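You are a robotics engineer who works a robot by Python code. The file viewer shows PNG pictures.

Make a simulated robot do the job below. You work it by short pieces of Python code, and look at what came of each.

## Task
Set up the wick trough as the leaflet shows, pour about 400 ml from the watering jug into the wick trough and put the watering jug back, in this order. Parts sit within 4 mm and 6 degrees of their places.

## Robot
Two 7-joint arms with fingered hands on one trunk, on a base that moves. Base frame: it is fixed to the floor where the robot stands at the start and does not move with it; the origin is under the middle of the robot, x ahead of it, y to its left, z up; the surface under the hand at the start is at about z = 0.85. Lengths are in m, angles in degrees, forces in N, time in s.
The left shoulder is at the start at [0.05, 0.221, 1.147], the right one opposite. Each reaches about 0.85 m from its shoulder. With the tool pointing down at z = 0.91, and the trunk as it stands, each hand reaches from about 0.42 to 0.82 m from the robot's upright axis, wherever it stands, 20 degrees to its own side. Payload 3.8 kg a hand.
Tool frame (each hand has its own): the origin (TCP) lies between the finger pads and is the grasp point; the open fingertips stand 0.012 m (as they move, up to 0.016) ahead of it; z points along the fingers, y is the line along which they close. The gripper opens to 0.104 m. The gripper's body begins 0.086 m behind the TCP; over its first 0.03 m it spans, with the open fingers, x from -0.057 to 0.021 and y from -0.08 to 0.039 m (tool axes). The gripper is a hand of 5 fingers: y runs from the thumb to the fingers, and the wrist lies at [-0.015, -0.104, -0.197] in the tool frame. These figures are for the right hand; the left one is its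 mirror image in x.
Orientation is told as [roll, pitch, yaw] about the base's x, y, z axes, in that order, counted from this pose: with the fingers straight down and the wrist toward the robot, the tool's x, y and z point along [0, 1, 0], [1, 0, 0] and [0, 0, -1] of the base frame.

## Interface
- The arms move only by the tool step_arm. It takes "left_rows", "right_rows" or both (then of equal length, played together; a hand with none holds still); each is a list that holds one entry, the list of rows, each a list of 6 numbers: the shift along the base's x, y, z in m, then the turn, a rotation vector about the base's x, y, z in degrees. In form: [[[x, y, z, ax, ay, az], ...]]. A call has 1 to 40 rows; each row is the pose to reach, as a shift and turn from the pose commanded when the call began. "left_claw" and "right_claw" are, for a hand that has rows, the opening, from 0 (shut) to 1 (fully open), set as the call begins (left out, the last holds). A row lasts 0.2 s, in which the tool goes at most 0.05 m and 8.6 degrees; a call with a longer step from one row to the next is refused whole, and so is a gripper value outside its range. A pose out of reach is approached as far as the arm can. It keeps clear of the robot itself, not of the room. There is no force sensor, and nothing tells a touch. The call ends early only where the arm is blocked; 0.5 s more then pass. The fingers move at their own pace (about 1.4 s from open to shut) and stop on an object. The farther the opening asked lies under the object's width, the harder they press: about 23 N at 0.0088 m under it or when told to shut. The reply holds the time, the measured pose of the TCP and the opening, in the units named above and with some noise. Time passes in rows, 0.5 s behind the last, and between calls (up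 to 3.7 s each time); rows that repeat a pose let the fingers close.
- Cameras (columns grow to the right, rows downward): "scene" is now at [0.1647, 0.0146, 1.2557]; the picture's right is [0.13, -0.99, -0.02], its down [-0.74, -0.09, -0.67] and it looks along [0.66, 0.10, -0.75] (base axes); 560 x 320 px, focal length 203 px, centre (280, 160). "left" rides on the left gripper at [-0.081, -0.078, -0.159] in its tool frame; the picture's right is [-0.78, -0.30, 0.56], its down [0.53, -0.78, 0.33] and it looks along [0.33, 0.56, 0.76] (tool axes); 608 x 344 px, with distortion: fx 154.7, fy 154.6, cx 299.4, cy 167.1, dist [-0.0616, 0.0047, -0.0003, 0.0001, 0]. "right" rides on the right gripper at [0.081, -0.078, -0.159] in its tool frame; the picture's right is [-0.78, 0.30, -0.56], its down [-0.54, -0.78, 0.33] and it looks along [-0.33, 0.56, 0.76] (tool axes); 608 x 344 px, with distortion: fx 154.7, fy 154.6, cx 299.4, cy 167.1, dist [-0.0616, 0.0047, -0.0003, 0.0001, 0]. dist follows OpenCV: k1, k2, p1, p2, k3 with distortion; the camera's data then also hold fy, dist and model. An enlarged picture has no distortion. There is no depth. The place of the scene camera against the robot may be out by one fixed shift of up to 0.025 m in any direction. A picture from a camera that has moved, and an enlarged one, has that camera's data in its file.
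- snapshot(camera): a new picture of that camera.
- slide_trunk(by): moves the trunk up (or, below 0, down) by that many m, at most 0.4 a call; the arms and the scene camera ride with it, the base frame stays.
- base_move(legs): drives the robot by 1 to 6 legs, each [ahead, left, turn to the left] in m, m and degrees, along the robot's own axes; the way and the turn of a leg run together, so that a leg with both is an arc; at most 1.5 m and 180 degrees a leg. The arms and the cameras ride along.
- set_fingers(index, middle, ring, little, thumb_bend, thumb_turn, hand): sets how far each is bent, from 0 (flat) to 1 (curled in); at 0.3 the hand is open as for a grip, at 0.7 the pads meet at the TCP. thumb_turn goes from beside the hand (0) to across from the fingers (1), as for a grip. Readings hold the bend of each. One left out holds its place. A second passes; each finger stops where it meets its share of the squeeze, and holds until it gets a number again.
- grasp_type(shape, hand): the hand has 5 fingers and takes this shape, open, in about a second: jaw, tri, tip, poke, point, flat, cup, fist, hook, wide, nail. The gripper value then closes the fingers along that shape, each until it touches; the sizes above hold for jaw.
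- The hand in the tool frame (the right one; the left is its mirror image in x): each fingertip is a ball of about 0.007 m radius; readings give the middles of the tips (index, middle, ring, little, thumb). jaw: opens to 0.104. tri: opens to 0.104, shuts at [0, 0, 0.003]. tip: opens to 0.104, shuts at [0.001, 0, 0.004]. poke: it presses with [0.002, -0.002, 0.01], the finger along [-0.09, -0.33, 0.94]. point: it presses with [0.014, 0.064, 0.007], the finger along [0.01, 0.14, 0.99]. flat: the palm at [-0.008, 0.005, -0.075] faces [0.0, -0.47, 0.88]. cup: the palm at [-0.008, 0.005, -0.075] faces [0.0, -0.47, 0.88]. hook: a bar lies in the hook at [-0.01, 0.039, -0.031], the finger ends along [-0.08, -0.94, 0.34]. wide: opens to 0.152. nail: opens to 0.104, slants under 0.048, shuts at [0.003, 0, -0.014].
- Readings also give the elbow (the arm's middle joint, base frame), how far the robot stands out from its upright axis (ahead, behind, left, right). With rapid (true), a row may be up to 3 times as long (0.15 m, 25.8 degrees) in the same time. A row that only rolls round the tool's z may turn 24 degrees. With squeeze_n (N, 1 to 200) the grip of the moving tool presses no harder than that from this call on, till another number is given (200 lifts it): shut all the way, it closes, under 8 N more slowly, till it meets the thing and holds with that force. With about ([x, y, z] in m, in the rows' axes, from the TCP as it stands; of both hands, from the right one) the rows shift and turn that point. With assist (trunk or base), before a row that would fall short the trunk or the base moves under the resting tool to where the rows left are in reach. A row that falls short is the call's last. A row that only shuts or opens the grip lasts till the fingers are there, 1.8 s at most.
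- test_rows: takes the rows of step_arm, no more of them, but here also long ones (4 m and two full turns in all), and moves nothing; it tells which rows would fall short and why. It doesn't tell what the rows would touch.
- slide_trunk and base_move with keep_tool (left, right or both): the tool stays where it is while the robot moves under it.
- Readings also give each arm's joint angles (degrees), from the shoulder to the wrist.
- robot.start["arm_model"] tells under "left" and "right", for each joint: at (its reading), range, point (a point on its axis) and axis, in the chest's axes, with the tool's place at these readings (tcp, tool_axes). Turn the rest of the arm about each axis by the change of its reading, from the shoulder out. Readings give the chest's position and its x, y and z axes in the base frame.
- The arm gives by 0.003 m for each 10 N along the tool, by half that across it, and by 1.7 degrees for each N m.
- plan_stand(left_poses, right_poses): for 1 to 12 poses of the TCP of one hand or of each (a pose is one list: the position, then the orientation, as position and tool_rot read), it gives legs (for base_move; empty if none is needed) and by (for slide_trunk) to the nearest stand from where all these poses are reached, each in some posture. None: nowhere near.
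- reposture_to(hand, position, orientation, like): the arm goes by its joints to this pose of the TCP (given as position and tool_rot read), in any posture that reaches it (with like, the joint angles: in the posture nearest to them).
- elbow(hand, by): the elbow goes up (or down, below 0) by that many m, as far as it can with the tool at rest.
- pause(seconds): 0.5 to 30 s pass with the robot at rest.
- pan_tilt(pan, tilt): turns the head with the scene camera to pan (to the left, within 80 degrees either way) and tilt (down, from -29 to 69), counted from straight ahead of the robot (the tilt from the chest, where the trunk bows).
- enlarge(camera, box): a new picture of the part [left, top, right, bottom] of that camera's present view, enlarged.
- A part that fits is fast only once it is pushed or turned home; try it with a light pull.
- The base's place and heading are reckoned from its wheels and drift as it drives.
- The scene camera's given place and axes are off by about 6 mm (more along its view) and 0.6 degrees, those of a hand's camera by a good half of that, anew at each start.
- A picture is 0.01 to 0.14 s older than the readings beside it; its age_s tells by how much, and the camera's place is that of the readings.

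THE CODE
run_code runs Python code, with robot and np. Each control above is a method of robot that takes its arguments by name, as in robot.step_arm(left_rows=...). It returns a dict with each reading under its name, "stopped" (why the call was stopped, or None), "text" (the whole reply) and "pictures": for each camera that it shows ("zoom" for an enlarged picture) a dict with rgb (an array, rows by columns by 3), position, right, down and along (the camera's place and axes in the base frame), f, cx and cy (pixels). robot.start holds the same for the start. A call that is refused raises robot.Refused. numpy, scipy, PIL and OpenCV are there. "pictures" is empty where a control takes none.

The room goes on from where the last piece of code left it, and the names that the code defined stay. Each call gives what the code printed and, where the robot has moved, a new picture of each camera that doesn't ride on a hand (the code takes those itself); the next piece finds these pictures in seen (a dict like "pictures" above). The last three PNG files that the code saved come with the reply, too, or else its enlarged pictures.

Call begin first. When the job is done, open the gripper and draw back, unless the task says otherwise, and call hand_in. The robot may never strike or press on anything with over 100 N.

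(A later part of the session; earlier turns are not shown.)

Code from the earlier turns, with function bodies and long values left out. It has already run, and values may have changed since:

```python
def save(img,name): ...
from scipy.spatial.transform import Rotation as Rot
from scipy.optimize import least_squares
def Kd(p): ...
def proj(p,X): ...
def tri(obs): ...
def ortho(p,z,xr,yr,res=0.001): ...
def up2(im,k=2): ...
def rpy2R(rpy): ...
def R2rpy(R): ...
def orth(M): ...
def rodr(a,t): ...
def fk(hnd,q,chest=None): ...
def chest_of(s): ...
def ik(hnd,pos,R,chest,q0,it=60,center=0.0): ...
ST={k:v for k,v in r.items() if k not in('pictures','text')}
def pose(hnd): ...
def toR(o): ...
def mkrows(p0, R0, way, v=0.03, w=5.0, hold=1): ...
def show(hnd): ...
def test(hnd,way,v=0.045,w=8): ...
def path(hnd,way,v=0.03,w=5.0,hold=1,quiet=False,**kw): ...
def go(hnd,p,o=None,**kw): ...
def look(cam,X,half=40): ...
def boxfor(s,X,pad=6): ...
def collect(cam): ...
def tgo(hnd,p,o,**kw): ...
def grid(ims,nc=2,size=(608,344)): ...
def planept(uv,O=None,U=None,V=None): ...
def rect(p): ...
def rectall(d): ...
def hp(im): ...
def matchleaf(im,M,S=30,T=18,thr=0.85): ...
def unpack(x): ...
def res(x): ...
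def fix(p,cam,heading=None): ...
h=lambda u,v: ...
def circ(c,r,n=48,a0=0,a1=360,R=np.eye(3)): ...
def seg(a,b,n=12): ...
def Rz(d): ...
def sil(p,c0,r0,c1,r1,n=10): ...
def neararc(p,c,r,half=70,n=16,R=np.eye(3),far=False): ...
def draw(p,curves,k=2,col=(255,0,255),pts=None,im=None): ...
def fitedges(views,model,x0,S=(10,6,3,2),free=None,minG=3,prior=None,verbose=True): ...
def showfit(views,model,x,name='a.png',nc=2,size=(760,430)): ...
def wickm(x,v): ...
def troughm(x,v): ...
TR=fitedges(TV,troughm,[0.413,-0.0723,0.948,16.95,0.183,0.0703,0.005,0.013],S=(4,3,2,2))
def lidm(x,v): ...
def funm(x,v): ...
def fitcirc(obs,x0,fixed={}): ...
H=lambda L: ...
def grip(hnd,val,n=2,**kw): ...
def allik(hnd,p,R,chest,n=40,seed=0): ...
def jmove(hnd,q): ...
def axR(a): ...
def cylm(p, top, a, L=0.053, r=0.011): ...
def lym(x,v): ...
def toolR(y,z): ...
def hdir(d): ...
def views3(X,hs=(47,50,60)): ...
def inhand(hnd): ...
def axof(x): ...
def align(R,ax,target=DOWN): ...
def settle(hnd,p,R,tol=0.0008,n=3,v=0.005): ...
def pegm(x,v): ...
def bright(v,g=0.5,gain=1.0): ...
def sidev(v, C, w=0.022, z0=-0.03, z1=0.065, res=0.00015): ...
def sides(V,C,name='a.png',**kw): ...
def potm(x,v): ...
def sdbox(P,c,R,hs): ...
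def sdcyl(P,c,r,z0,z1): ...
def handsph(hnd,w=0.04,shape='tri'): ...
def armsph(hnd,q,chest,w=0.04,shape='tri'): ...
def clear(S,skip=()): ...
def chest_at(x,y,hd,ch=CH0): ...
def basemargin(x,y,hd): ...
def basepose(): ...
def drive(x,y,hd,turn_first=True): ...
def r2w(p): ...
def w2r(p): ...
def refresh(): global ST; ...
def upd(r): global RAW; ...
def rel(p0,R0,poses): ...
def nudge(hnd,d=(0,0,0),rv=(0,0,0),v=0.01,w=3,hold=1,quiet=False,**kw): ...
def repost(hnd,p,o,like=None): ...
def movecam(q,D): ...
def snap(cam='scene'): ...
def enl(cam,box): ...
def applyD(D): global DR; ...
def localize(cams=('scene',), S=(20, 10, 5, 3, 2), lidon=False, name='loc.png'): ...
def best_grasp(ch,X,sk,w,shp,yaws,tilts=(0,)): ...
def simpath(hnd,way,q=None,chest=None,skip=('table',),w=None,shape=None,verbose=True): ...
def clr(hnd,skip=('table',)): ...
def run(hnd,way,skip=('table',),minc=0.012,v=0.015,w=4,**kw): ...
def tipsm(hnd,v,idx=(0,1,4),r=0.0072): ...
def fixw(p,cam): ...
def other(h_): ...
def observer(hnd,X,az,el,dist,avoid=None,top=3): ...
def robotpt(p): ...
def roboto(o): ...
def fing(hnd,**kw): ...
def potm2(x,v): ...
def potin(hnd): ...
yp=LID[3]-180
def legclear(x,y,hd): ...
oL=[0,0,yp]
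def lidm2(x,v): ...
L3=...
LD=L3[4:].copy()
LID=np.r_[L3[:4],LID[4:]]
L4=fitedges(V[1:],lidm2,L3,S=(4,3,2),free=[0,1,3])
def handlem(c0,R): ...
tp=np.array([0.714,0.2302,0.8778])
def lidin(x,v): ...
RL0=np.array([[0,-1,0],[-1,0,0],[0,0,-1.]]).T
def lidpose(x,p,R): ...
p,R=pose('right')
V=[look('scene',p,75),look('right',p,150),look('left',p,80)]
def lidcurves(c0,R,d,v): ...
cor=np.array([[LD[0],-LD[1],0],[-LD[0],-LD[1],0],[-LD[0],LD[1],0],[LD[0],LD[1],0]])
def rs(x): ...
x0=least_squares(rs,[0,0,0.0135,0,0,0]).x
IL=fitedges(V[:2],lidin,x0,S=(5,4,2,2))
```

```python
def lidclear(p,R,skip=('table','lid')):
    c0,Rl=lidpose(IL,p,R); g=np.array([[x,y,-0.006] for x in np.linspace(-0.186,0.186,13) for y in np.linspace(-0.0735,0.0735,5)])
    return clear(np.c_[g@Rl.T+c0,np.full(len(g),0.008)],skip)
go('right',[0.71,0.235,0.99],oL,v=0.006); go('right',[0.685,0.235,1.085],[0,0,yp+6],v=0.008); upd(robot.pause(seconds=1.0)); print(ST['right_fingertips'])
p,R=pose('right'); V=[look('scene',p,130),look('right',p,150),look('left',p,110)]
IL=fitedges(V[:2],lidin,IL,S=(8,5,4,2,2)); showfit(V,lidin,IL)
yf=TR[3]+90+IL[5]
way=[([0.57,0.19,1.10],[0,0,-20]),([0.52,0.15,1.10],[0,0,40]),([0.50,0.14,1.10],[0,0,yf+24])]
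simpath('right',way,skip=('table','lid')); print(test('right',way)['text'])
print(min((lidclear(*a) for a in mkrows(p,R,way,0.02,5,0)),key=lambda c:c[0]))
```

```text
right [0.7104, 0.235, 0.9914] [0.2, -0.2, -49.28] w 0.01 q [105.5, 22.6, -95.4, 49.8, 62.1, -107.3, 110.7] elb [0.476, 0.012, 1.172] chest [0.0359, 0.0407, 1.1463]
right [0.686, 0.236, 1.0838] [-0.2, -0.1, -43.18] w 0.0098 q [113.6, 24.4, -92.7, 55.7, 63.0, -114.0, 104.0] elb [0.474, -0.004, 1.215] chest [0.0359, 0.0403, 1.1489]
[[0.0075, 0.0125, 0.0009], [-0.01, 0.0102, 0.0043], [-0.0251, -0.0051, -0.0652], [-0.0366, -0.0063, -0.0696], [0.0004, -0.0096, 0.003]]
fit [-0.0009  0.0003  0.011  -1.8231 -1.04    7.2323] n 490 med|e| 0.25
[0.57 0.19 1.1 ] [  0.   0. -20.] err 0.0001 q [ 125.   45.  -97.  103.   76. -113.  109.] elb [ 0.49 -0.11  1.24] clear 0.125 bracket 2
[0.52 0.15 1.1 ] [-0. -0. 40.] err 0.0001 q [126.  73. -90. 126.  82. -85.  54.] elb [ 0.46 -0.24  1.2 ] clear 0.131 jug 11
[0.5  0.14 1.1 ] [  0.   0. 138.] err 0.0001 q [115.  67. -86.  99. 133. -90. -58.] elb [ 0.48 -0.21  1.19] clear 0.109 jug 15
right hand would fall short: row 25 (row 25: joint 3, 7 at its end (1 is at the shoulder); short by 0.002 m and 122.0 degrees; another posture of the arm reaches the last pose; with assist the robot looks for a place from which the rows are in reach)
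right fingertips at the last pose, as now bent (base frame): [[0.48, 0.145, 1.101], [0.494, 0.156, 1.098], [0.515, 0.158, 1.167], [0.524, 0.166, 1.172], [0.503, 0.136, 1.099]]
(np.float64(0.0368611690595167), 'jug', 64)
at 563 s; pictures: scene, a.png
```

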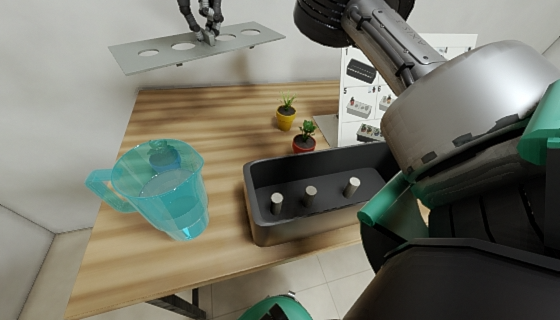

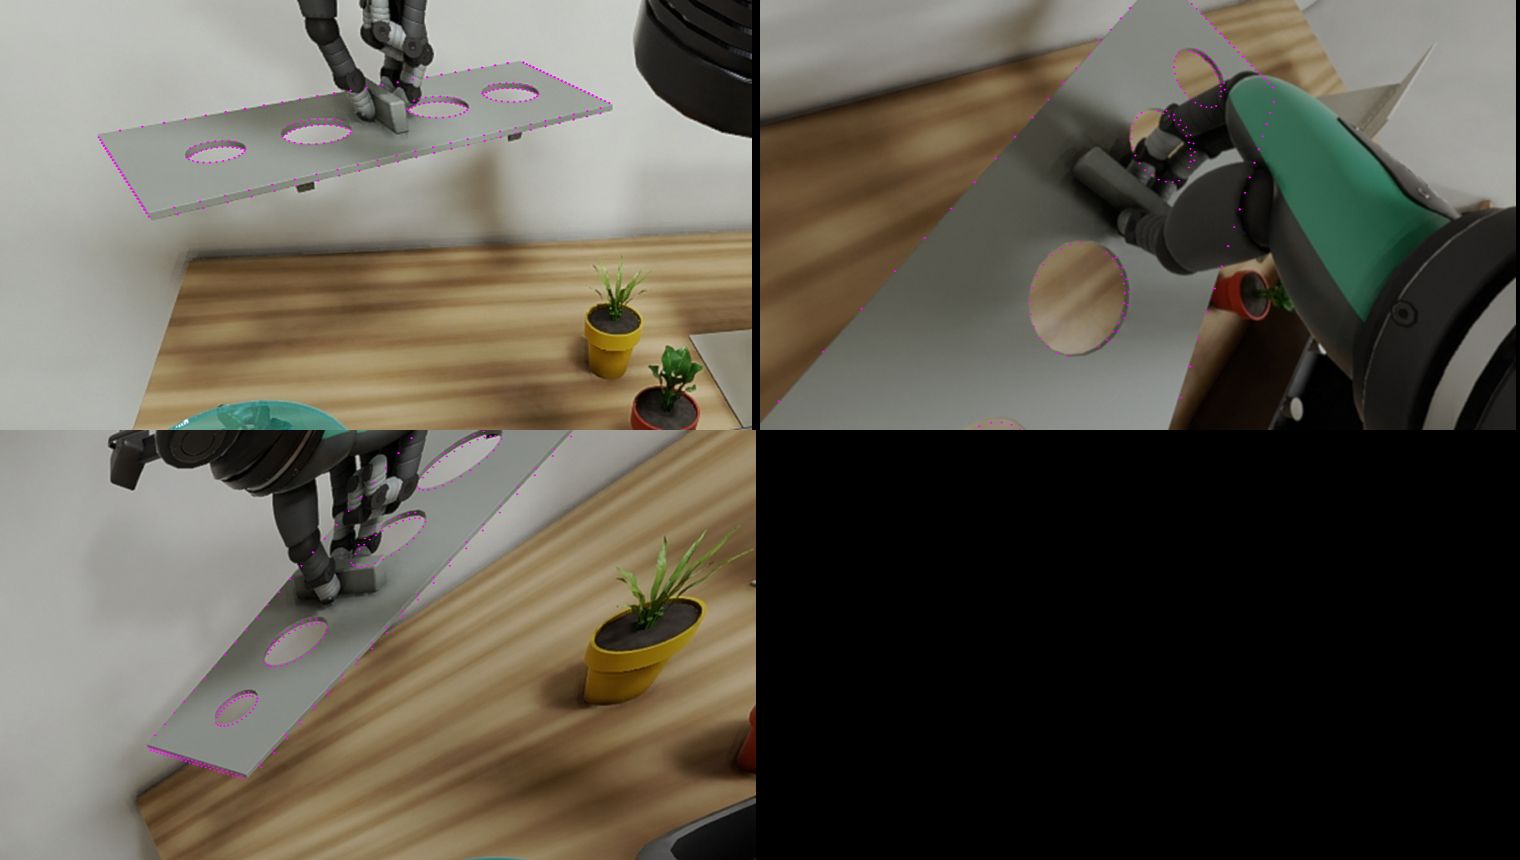

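```python
ok=True
for wp in [([0.58,0.19,1.11],[0,0,-15]),([0.52,0.16,1.12],[0,0,40]),([0.48,0.16,1.12],[0,0,95]),([0.46,0.17,1.12],[0,0,yf+24])]:
    p,R=pose('right'); lc=min((lidclear(*a) for a in mkrows(p,R,[wp],0.02,5,0)),key=lambda c:c[0]); print('lid clear',lc)
    ok=ok and lc[0]>0.03 and run('right',[wp],skip=('table','lid'),v=0.01,w=2.5)
upd(robot.pause(seconds=1.0)); print(ST['right_fingertips'])
p,R=pose('right'); V=[look('scene',p,190),look('right',p,150),look('left',p,150)]
IL=fitedges(V[:2],lidin,IL,S=(8,5,4,2,2)); showfit(V,lidin,IL)
```

```text
lid clear (np.float64(0.043890607299685996), 'jug', 64)
[0.58 0.19 1.11] [ -0.   0. -15.] err 0.0001 q [ 123.   47.  -93.  102.   73. -112.  101.] elb [ 0.49 -0.12  1.23] clear 0.125 bracket 2
right [0.5803, 0.1883, 1.1107] [0.0, -0.1, -15.28] w 0.0092 q [134.4, 45.2, -106.6, 101.8, 80.2, -105.4, 103.2] elb [0.475, -0.124, 1.269] chest [0.0362, 0.0396, 1.1482]
clear now 0.165 trough 24
lid clear (np.float64(0.05015469755859587), 'jug', 63)
[0.52 0.16 1.12] [-0. -0. 40.] err 0.0001 q [ 137.   69. -100.  123.   86.  -83.   55.] elb [ 0.46 -0.23  1.22] clear 0.138 jug 11
right [0.5206, 0.1606, 1.1209] [0.2, -0.1, 39.82] w 0.0104 q [135.0, 68.9, -97.6, 123.0, 85.4, -83.6, 55.0] elb [0.464, -0.23, 1.222] chest [0.035, 0.0385, 1.1488]
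clear now 0.137 jug 11
lid clear (np.float64(0.06205998063833675), 'jug', 50)
[0.48 0.16 1.12] [ 0.  0. 95.] err 0.0001 q [129.  73. -93. 116. 115. -73.  -8.] elb [ 0.46 -0.25  1.2 ] clear 0.104 jug 14
right [0.4794, 0.1616, 1.12] [-0.2, 0.1, 95.32] w 0.0089 q [129.7, 73.2, -93.9, 116.6, 115.5, -72.5, -8.2] elb [0.459, -0.248, 1.2] chest [0.0349, 0.0384, 1.1492]
clear now 0.104 jug 14
lid clear (np.float64(0.06467625395240015), 'jug', 25)
[0.46 0.17 1.12] [  0.   0. 138.] err 0.0001 q [122.  62. -91. 102. 136. -85. -52.] elb [ 0.48 -0.19  1.21] clear 0.091 jug 14
right [0.4613, 0.1687, 1.1186] [0.2, 0.1, 138.02] w 0.0092 q [123.9, 62.0, -91.7, 102.0, 136.2, -85.2, -51.6] elb [0.478, -0.194, 1.21] chest [0.0365, 0.0396, 1.1461]
clear now 0.091 jug 14
[[0.0075, 0.0124, 0.0022], [-0.0091, 0.0091, 0.0032], [-0.0251, -0.0051, -0.0652], [-0.0366, -0.0063, -0.0696], [0.0002, -0.0111, 0.0024]]
fit [-0.0002  0.003   0.0123 -2.0196 -3.2483  8.5359] n 445 med|e| 0.26
at 582 s; pictures: scene, a.png
```

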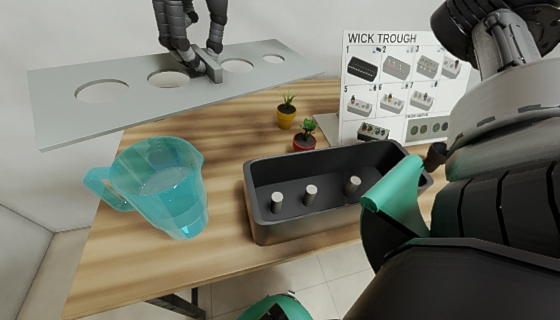

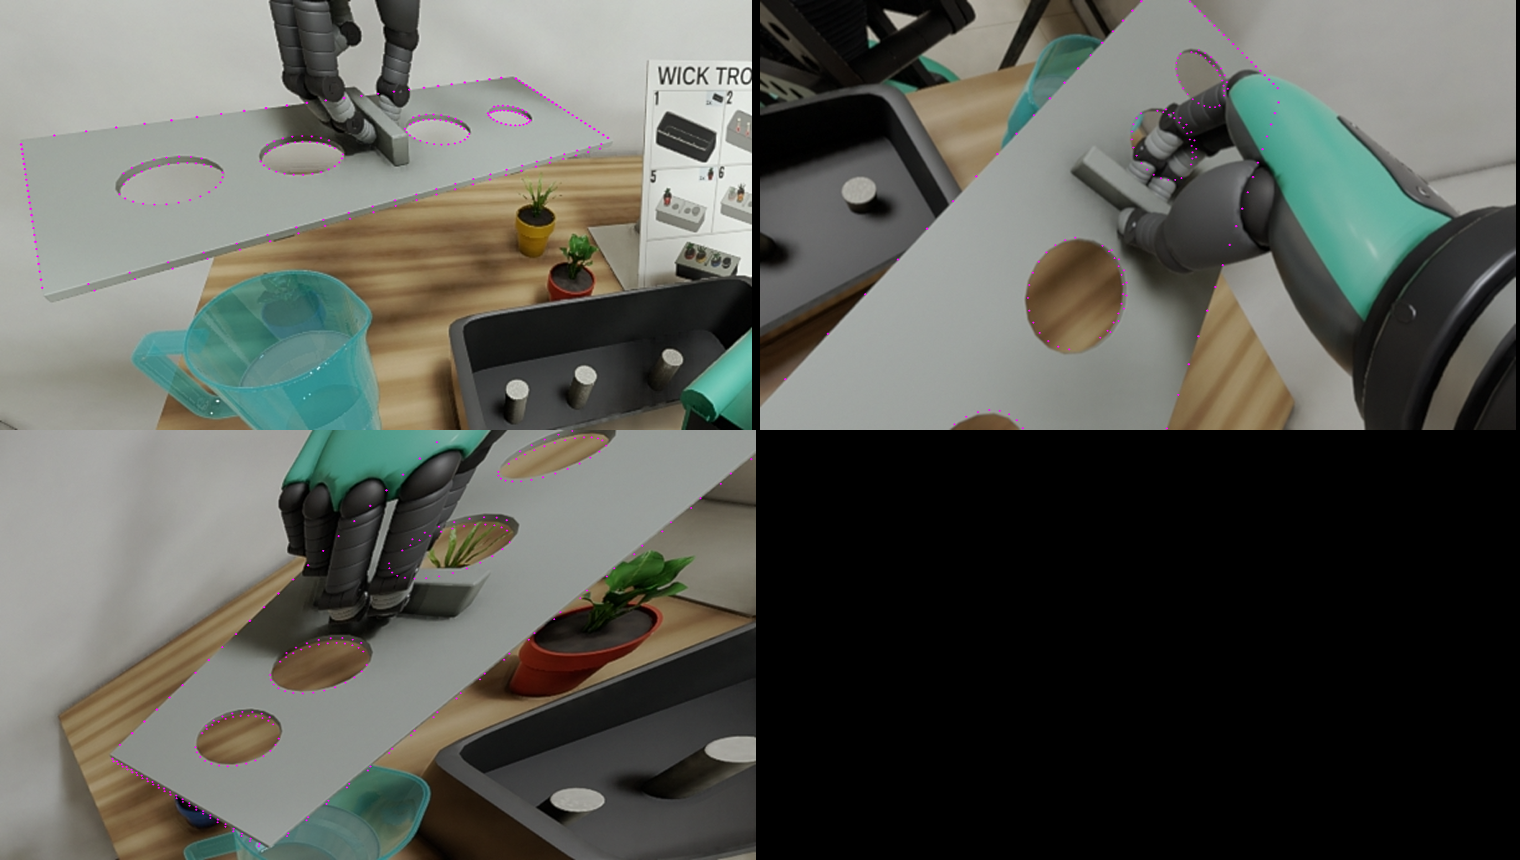

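```python
drive(-0.012,-0.125,16,turn_first=False); upd(robot.pan_tilt(pan=-5,tilt=42)); upd(robot.pause(seconds=0.5)); localize(); show('right'); show('left'); print(ST['right_fingertips'])
p,R=pose('right'); V=[look('scene',p,200),look('right',p,150),look('left',p,150)]
IL=fitedges(V[:2],lidin,IL,S=(8,5,4,2,2)); showfit(V,lidin,IL)
```

```text
base [-0.013, -0.1281, 16.52] margin 0.174
leaf n 29 D [ 0.0003 -0.0005  0.1861] med 0.12
fit [ 0.0007 -0.0007  0.1754] n 271 med|e| 0.23
DR [ 0.0038  0.0036 -0.7056] base [-0.0119, -0.1289, 16.79] margin 0.173
right [0.4436, -0.1754, 1.1192] [0.2, 0.0, 114.29] w 0.0092 q [124.0, 62.1, -91.7, 102.1, 136.2, -85.2, -51.6] elb [0.315, -0.514, 1.206] chest [0.0037, -0.1241, 1.147]
left [0.3271, 0.1373, 1.2188] [0.3, -5.0, 1.49] w 0.0381 q [128.8, 61.7, -69.9, 122.1, 96.2, -93.1, 48.6] elb [0.038, 0.371, 1.232] chest [0.0037, -0.1241, 1.147]
[[0.0075, 0.0124, 0.0022], [-0.0091, 0.0091, 0.0032], [-0.0251, -0.0051, -0.0652], [-0.0366, -0.0063, -0.0696], [0.0002, -0.0111, 0.0024]]
fit [ 0.001  -0.0005  0.0124 -1.9331 -3.3305  8.6268] n 462 med|e| 0.25
at 587 s; pictures: scene, loc.png, a.png
```

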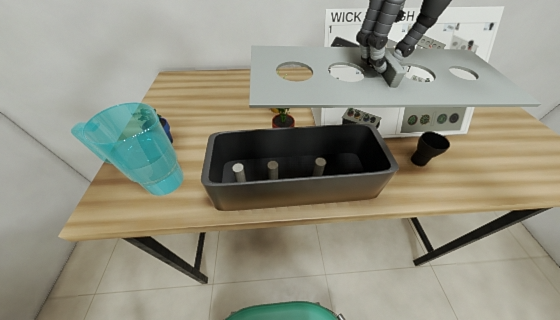

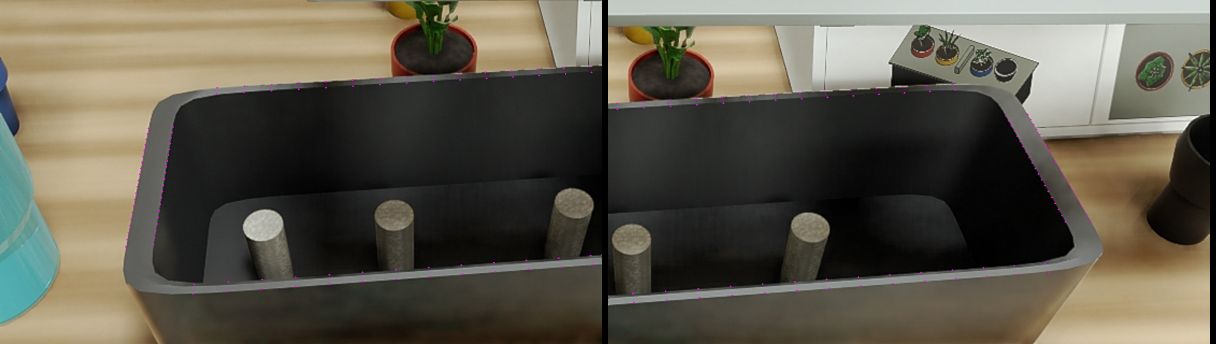

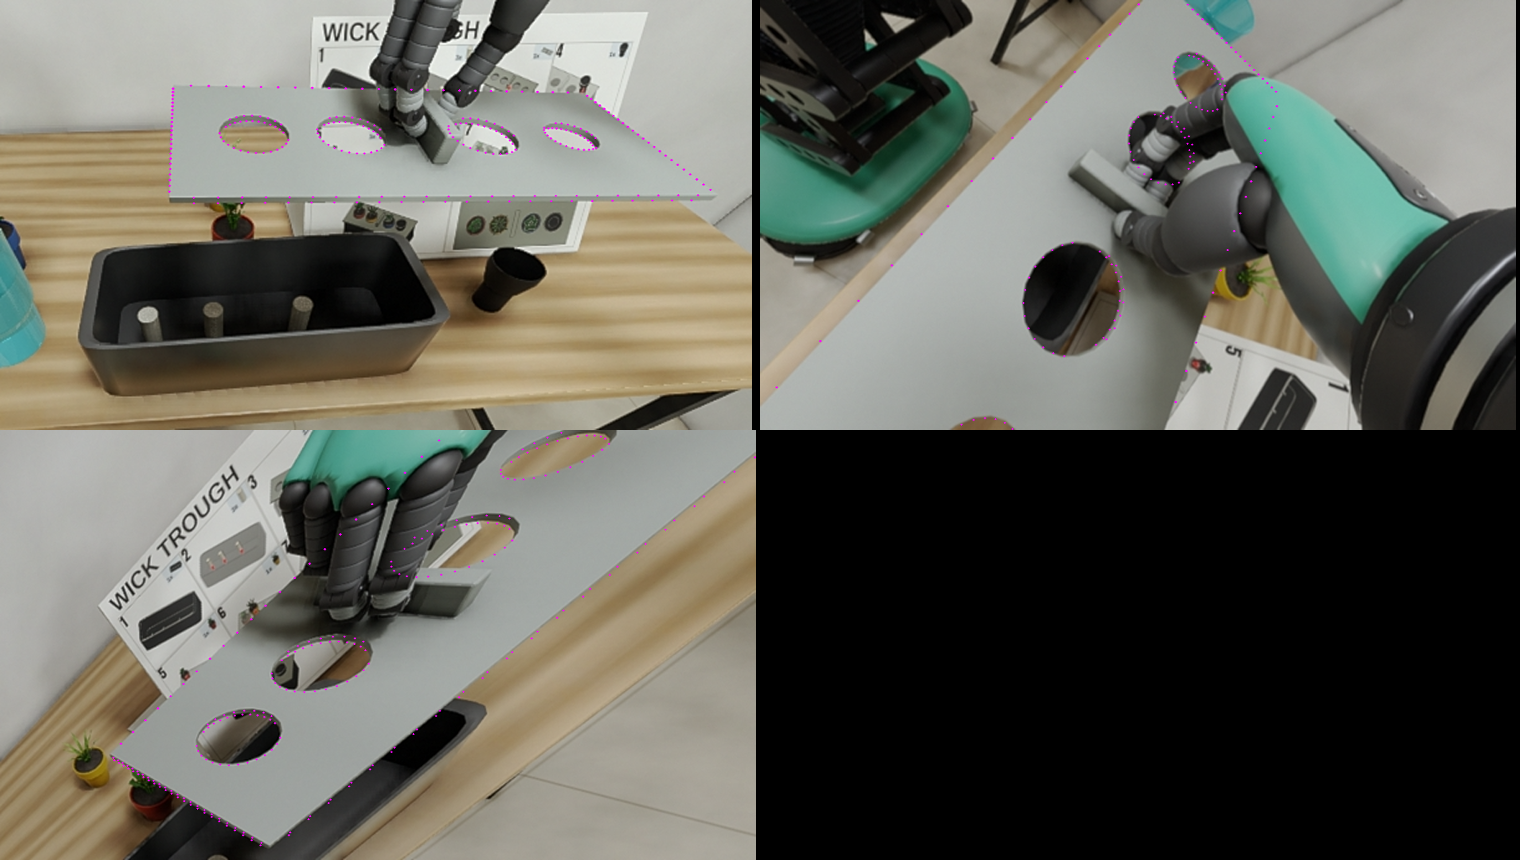

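```python
LT=np.array([TR[0],TR[1],0.9522]); RLT=Rz(TR[3]-90)
def toolfor(c0,Rl,x):
    R=Rl@RL0.T@Rot.from_rotvec(x[3:6],degrees=True).as_matrix().T; return c0-R@x[:3],R
Pp,Rp=toolfor(LT,RLT,IL); print(Pp,R2rpy(Rp))
print(test('right',[(Pp+[0,0,0.10],Rp),(Pp,Rp)])['text'])
ok=run('right',[(Pp+[0,0,0.11],Rp),(Pp+[0,0,0.035],Rp)],skip=('table','lid'),v=0.008,w=2)
ob=observer('left',LT+hdir(107)*0.15,107,48,0.33,top=4)
```

```text
[ 0.4142 -0.0708  0.9645] [  3.4642   1.6744 115.6443]
every row is in reach
right fingertips at the last pose, as now bent (base frame): [[0.398, -0.063, 0.963], [0.414, -0.059, 0.961], [0.437, -0.061, 1.029], [0.449, -0.056, 1.033], [0.415, -0.081, 0.963]]
[ 0.414 -0.071  1.074] [  3.   2. 116.] err 0.0001 q [120.  47. -95. 102. 133. -74. -44.] elb [ 0.36 -0.45  1.22] clear 0.113 trough 18
[ 0.414 -0.071  0.999] [  3.   2. 116.] err 0.0001 q [114.  49. -99. 107. 128. -66. -46.] elb [ 0.36 -0.46  1.19] clear 0.038 trough 18
right [0.4126, -0.0715, 1.075] [3.1, 1.7, 115.69] w 0.0091 q [120.6, 46.9, -94.7, 102.7, 133.4, -73.7, -43.6] elb [0.356, -0.451, 1.223] chest [0.0036, -0.1241, 1.1466]
right [0.4152, -0.072, 1.0007] [3.7, 1.6, 115.69] w 0.0095 q [113.1, 48.3, -98.1, 105.9, 127.8, -66.8, -46.6] elb [0.362, -0.451, 1.192] chest [0.0023, -0.1244, 1.1484]
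clear now 0.039 trough 18
obs (array([0.4711, 0.255 , 1.1001]), [20, -15, -60], 0.083, 0.222, -0.94)
obs (array([0.4584, 0.2128, 1.1001]), [20, -15, -75], 0.07, 0.181, -0.69)
obs (array([0.4352, 0.1754, 1.1001]), [20, -15, -90], 0.06, 0.147, -0.53)
obs (array([0.4659, 0.2356, 1.0987]), [0, -30, -45], 0.065, 0.218, -1.05)
at 594 s; pictures: scene
```

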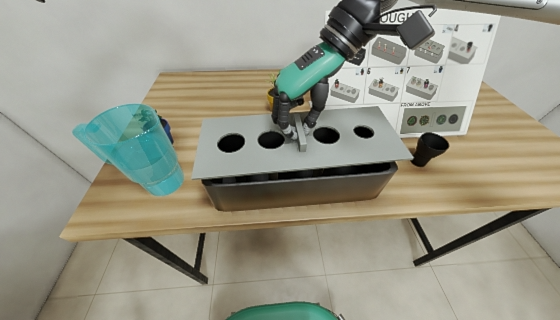

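```python
ok=run('left',[([0.44,0.25,1.17],[10,-10,-40]),([0.46,0.22,1.10],[20,-15,-72])],v=0.02)
def rimvis(v,front=True,left=True):
    cx,cy,z,yaw,a,b,w,w2=TR; R=Rz(yaw); c0=np.array([cx,cy,z]); out=[]
    if front: out+=[seg([-b,-a+.035,0],[-b,a-.035,0],30)@R.T+c0]
    if left: out+=[seg([-b+.03,a,0],[b-.03,a,0],20)@R.T+c0]
    return out
def lidw(x,v): return lidcurves(np.array(x[:3]),RLT@Rot.from_rotvec(x[3:6],degrees=True).as_matrix(),LD,v)
def measure_lid(name='a.png'):
    upd(robot.pause(seconds=0.5)); p,R=pose('right'); c0,Rl=lidpose(IL,p,R)
    V=[look('scene',c0+hdir(107)*0.1,75),look('scene',c0-hdir(107)*0.1,75),look('left',c0+hdir(107)*0.1,110),look('right',p,150)]
    x=fitedges(V,lidw,np.r_[c0,np.degrees(Rot.from_matrix(RLT.T@Rl).as_rotvec())],S=(6,4,2,2))
    print('offset n,t,z mm',(Rz(-TR[3])@(x[:3]-LT)*1000).round(1),'rot about lid x,y,z',x[3:].round(2))
    save(grid([draw(v,rimvis(v),col=(0,255,0),im=draw(v,lidw(x,v))) for v in V],2,(760,430)),name); return x,V
x,V=measure_lid()
```

```text
[0.44 0.25 1.17] [ 10. -10. -40.] err 0.0002 q [110.  65. -71.  96. 108. -72. -24.] elb [0.04 0.38 1.18] clear 0.128 jug 11
[0.46 0.22 1.1 ] [ 20. -15. -72.] err 0.0001 q [ 96.  63. -68.  92. 125. -67. -66.] elb [0.05 0.38 1.15] clear 0.071 jug 11
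left [0.4412, 0.2508, 1.1686] [10.1, -10.2, -39.91] w 0.0381 q [107.8, 64.6, -68.1, 96.1, 107.1, -72.2, -23.6] elb [0.047, 0.38, 1.176] chest [0.0023, -0.1243, 1.1484]
left [0.4601, 0.2191, 1.1] [19.8, -14.8, -71.91] w 0.0381 q [95.8, 63.0, -67.0, 92.2, 124.8, -67.6, -64.8] elb [0.056, 0.38, 1.145] chest [0.0034, -0.1242, 1.1466]
clear now 0.072 jug 11
fit [ 0.4149 -0.0714  0.9872  0.0959  0.03    2.0826] n 773 med|e| 0.44
offset n,t,z mm [ 2.1  0.4 35. ] rot about lid x,y,z [0.1  0.03 2.08]
at 601 s; pictures: scene, a.png
```

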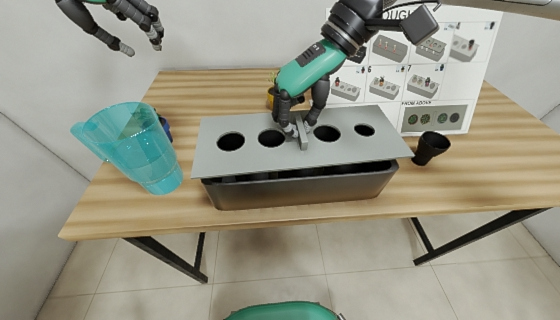

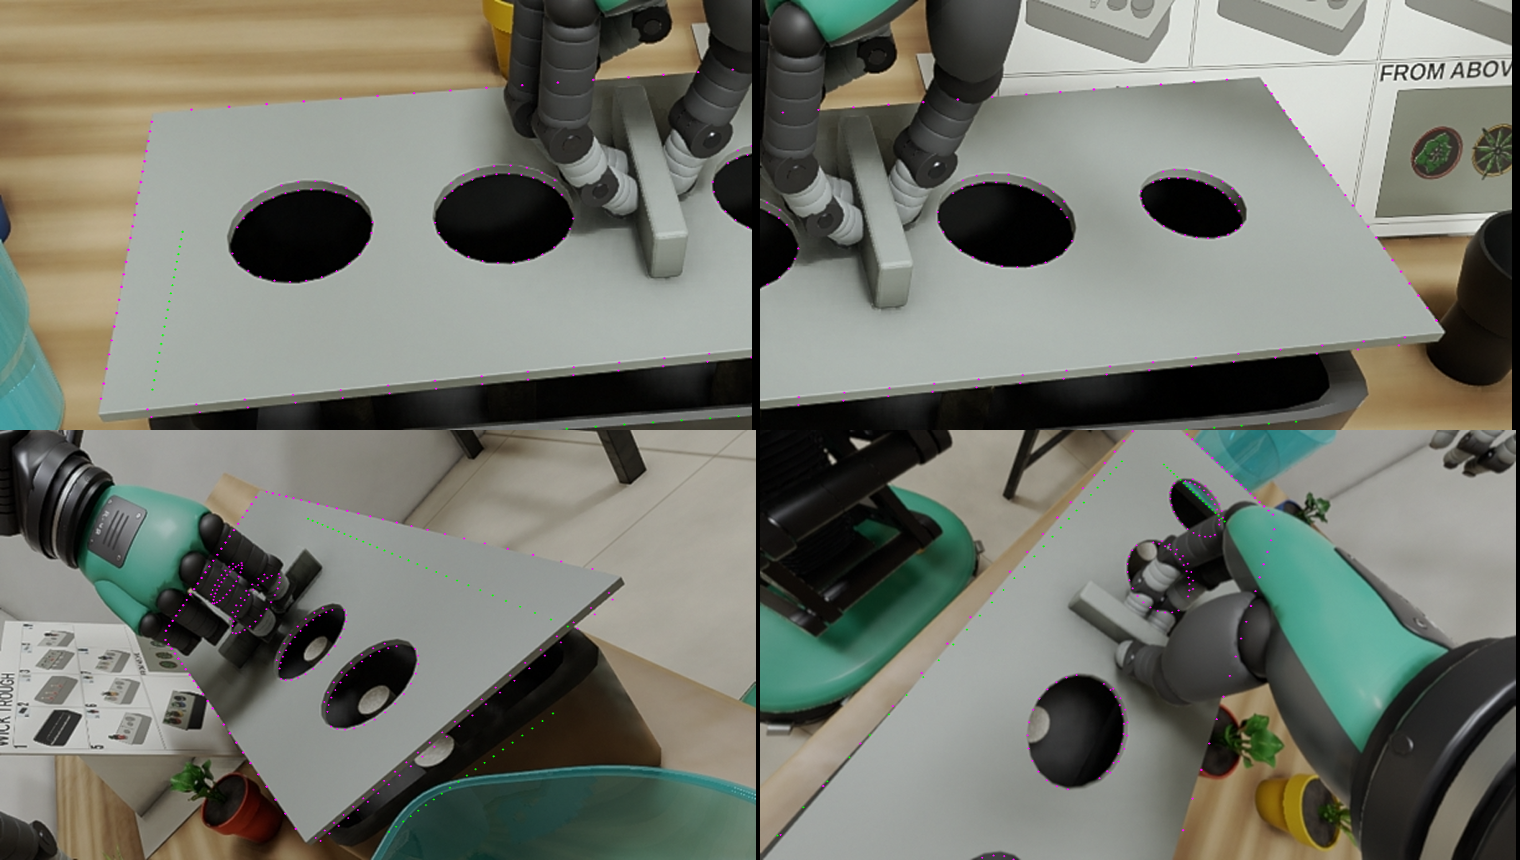

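```python
def correct_lid(x,zt,v=0.003):
    p,R=pose('right'); Rl=RLT@Rot.from_rotvec(x[3:6],degrees=True).as_matrix(); dR=RLT@Rl.T
    pn=LT+[0,0,zt]+dR@(p-x[:3]); nudge('right',pn-p,np.degrees(Rot.from_matrix(dR).as_rotvec()),v=v,w=0.5,hold=2)
correct_lid(x,0.016); x,V=measure_lid()
```

```text
right [0.4125, -0.073, 0.9822] [3.8, 1.6, 113.59] w 0.0095 q [111.8, 49.4, -99.7, 107.8, 125.6, -63.6, -44.9] elb [0.363, -0.461, 1.191] chest [0.0012, -0.125, 1.1491]
fit [ 0.4129 -0.0724  0.9684  0.011  -0.0483 -0.1301] n 726 med|e| 0.29
offset n,t,z mm [-0.2 -0.  16.2] rot about lid x,y,z [ 0.01 -0.05 -0.13]
at 603 s; pictures: scene, a.png
```

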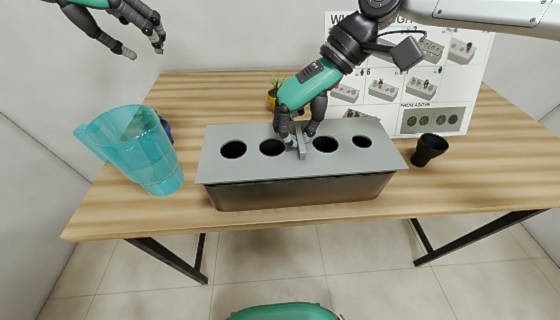

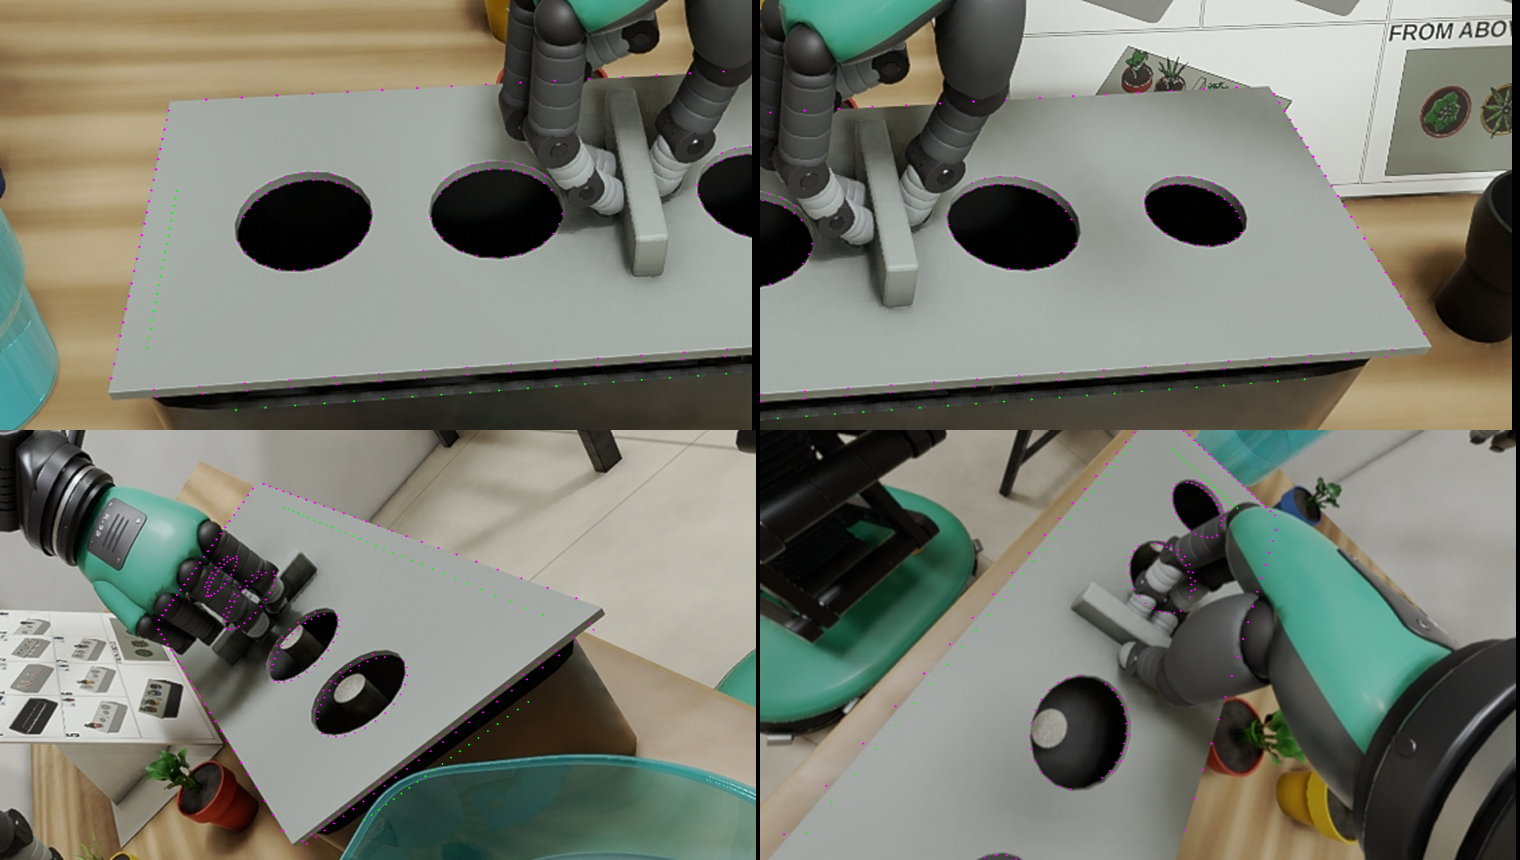

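```python
nudge('right',[0.0001,0,-0.011],v=0.0015,hold=2); x,V=measure_lid()
```

```text
right [0.4128, -0.0718, 0.97] [3.8, 1.6, 113.59] w 0.0094 q [110.6, 49.6, -100.1, 108.2, 124.5, -62.6, -45.2] elb [0.361, -0.461, 1.184] chest [0.0016, -0.1248, 1.1491]
fit [ 0.4111 -0.0724  0.9567 -0.9002 -0.4245 -0.0334] n 776 med|e| 0.32
offset n,t,z mm [-1.9  0.5  4.5] rot about lid x,y,z [-0.9  -0.42 -0.03]
at 606 s; pictures: scene, a.png
```

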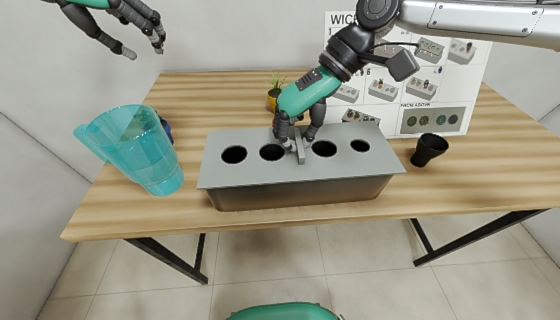

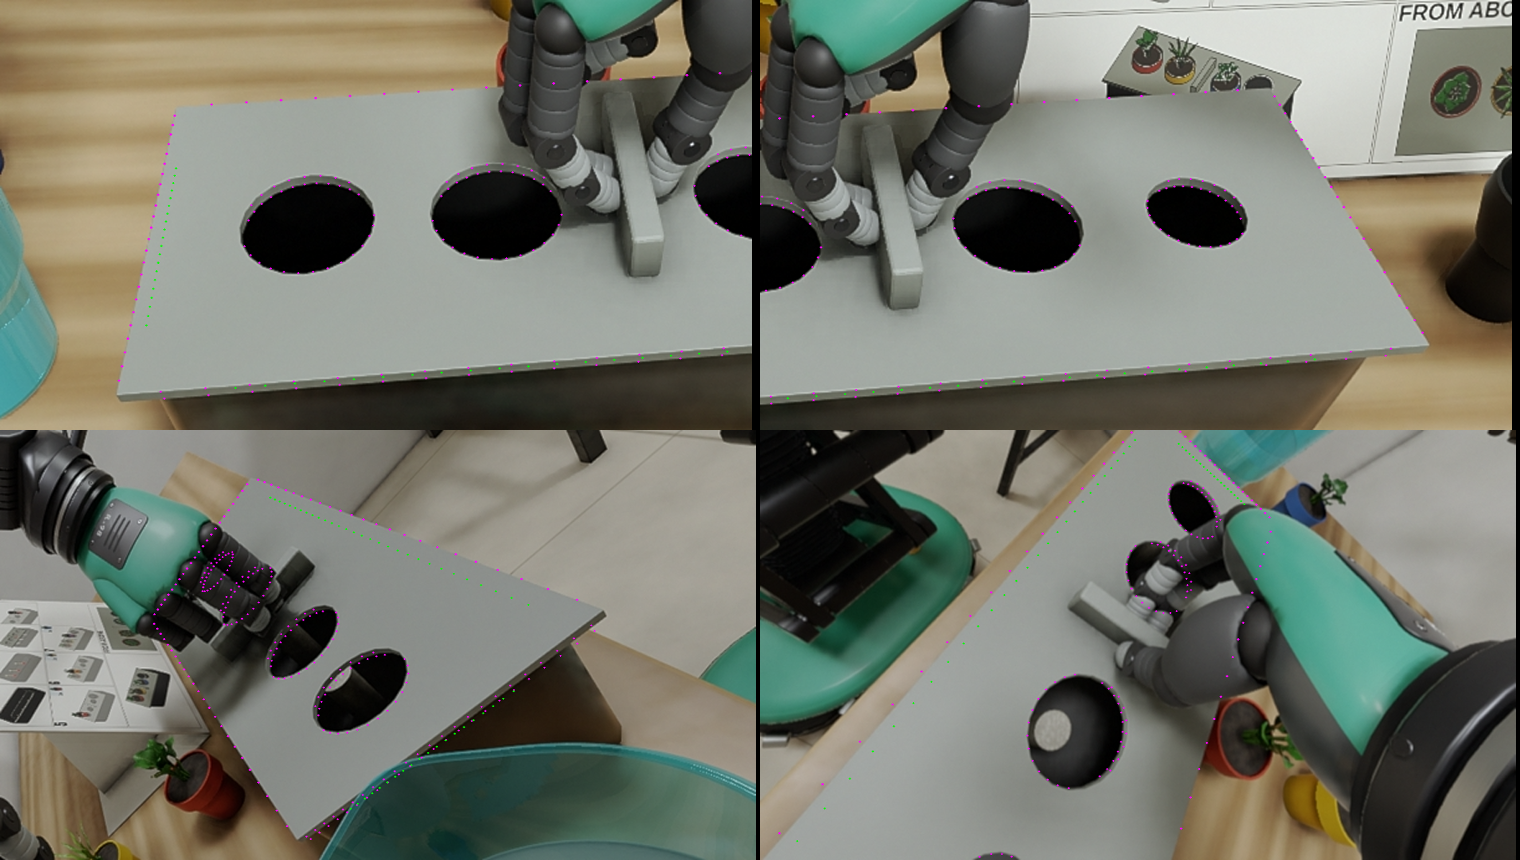

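```python
nudge('right',hdir(17)*0.0008+[0,0,-0.0065],v=0.0012,hold=2); x,V=measure_lid()
```

```text
right [0.4137, -0.0729, 0.9669] [3.6, 1.6, 113.49] w 0.0101 q [110.0, 49.4, -100.0, 107.8, 124.3, -62.4, -45.7] elb [0.364, -0.462, 1.182] chest [0.0007, -0.125, 1.1491]
fit [ 0.4123 -0.0723  0.9548 -0.3106  0.1252  0.1074] n 764 med|e| 0.47
offset n,t,z mm [-0.7  0.3  2.6] rot about lid x,y,z [-0.31  0.13  0.11]
at 608 s; pictures: scene, a.png
```

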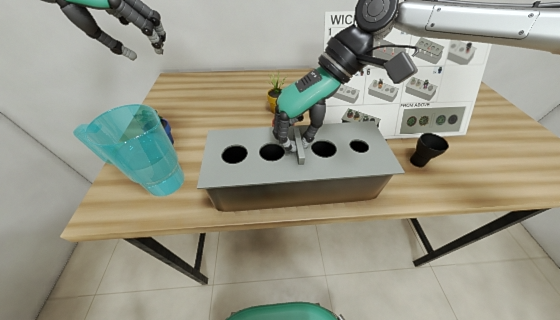

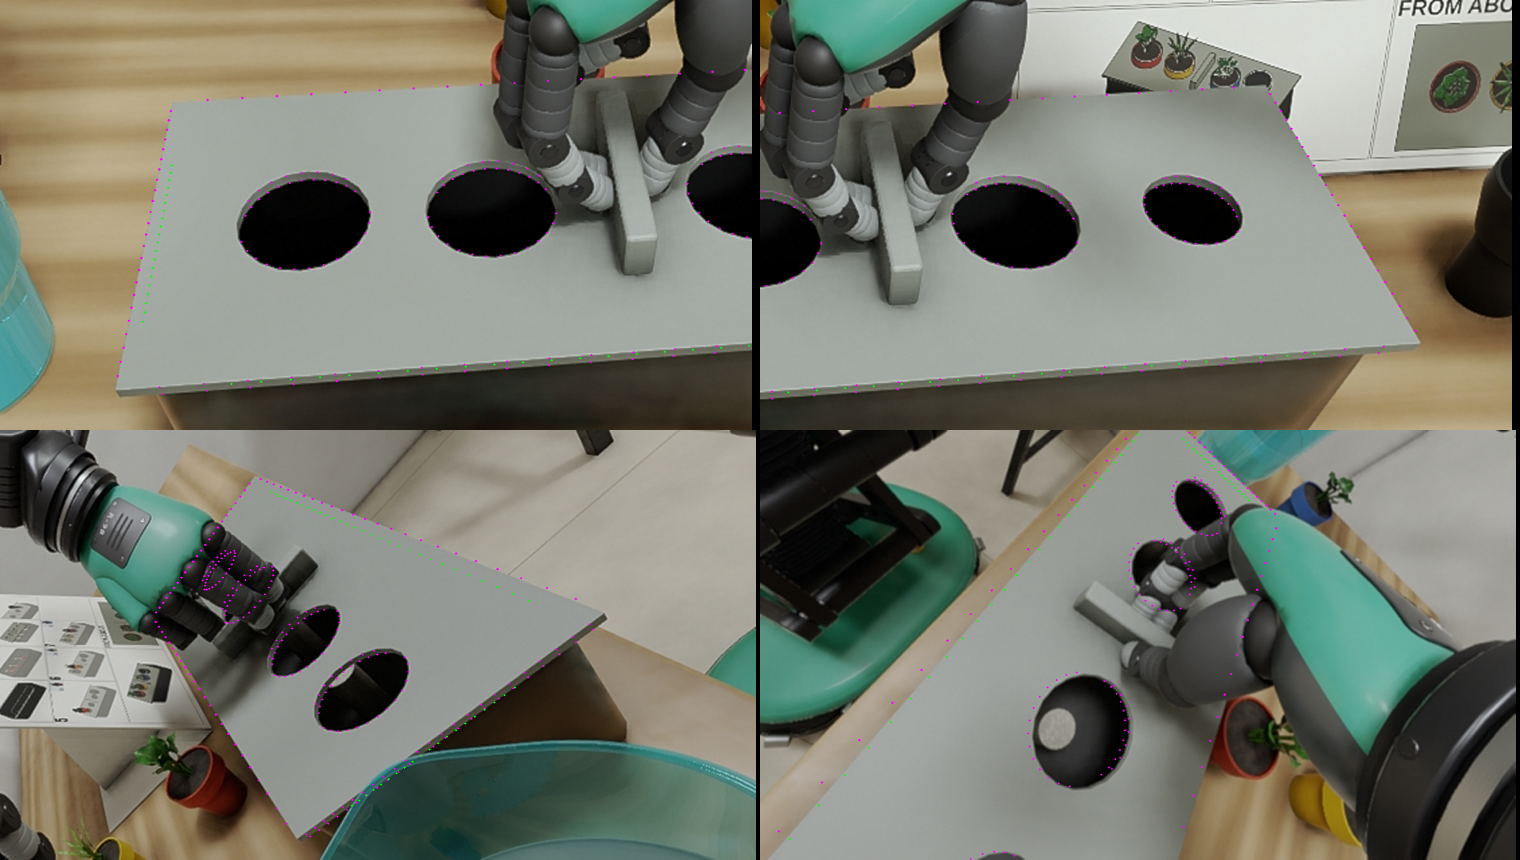

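```python
nudge('right',[0,0,0.003],v=0.0015,hold=1)
grip('right',0.15,3); nudge('right',[0,0,0.002],v=0.002,hold=0); grip('right',0.3,3)
nudge('right',[0,0,0.03],v=0.004); nudge('right',[0,0,0.08],v=0.015)
ok=run('right',[([0.47,-0.25,1.12],[0,0,55])],v=0.02,skip=('table','lid')); upd(robot.pause(seconds=0.5))
V=[look('scene',LT+hdir(107)*0.1,75),look('scene',LT-hdir(107)*0.1,75),look('left',LT+hdir(107)*0.1,110),look('right',LT,110)]
x=fitedges(V,lidw,[LT[0],LT[1],0.954,0,0,0],S=(5,4,2,2)); print('offset n,t,z mm',(Rz(-TR[3])@(x[:3]-LT)*1000).round(1),'rot',x[3:].round(2)); LX=x.copy()
showfit(V,lidw,x)
```

```text
right [0.4137, -0.0729, 0.9671] [3.7, 1.6, 113.49] w 0.0101 q [110.0, 49.4, -99.9, 107.8, 124.3, -62.5, -45.5] elb [0.363, -0.456, 1.18] chest [0.0011, -0.1251, 1.1491]
right w 0.0152 bend [0.7, 0.66, 1.0, 1.0, 0.65, 1.0] tips [[0.0051, 0.0117, 0.0008], [-0.008, 0.0121, 0.0024], [-0.0251, -0.0051, -0.0652], [-0.0366, -0.0063, -0.0696], [0.0002, -0.0135, 0.0025]]
right [0.414, -0.0713, 0.9676] [3.8, 1.7, 113.59] w 0.0132 q [110.0, 49.4, -99.9, 107.8, 124.3, -62.6, -45.5] elb [0.363, -0.459, 1.178] chest [0.0011, -0.1247, 1.1491]
right w 0.0319 bend [0.58, 0.58, 0.95, 0.96, 0.58, 1.0] tips [[0.0081, 0.0221, 0.0042], [-0.0089, 0.0233, 0.0045], [-0.0256, -0.0075, -0.0566], [-0.0359, -0.0085, -0.0624], [0.0004, -0.0227, 0.0026]]
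right [0.4131, -0.0728, 0.9975] [3.8, 1.7, 113.59] w 0.0316 q [114.5, 49.4, -99.4, 107.4, 127.6, -65.2, -44.4] elb [0.362, -0.457, 1.196] chest [0.003, -0.125, 1.1452]
right [0.4152, -0.0727, 1.0779] [3.8, 1.5, 113.49] w 0.0316 q [119.0, 47.4, -93.5, 102.6, 132.3, -73.7, -41.3] elb [0.358, -0.452, 1.218] chest [0.0021, -0.124, 1.1502]
[ 0.47 -0.25  1.12] [ 0.  0. 55.] err 0.0001 q [134.  83. -97. 120. 108. -76.   3.] elb [ 0.24 -0.58  1.18] clear 0.117 trough 18
right [0.47, -0.2491, 1.1194] [-0.1, 0.3, 54.89] w 0.0316 q [132.3, 82.0, -93.7, 119.8, 107.7, -76.6, 3.3] elb [0.242, -0.582, 1.178] chest [0.0032, -0.1246, 1.1486]
clear now 0.159 trough 14
fit [ 0.413  -0.0737  0.9548 -0.202   0.0677  0.1495] n 886 med|e| 0.43
offset n,t,z mm [-0.4 -1.3  2.6] rot [-0.2   0.07  0.15]
at 621 s; pictures: scene, a.png
```

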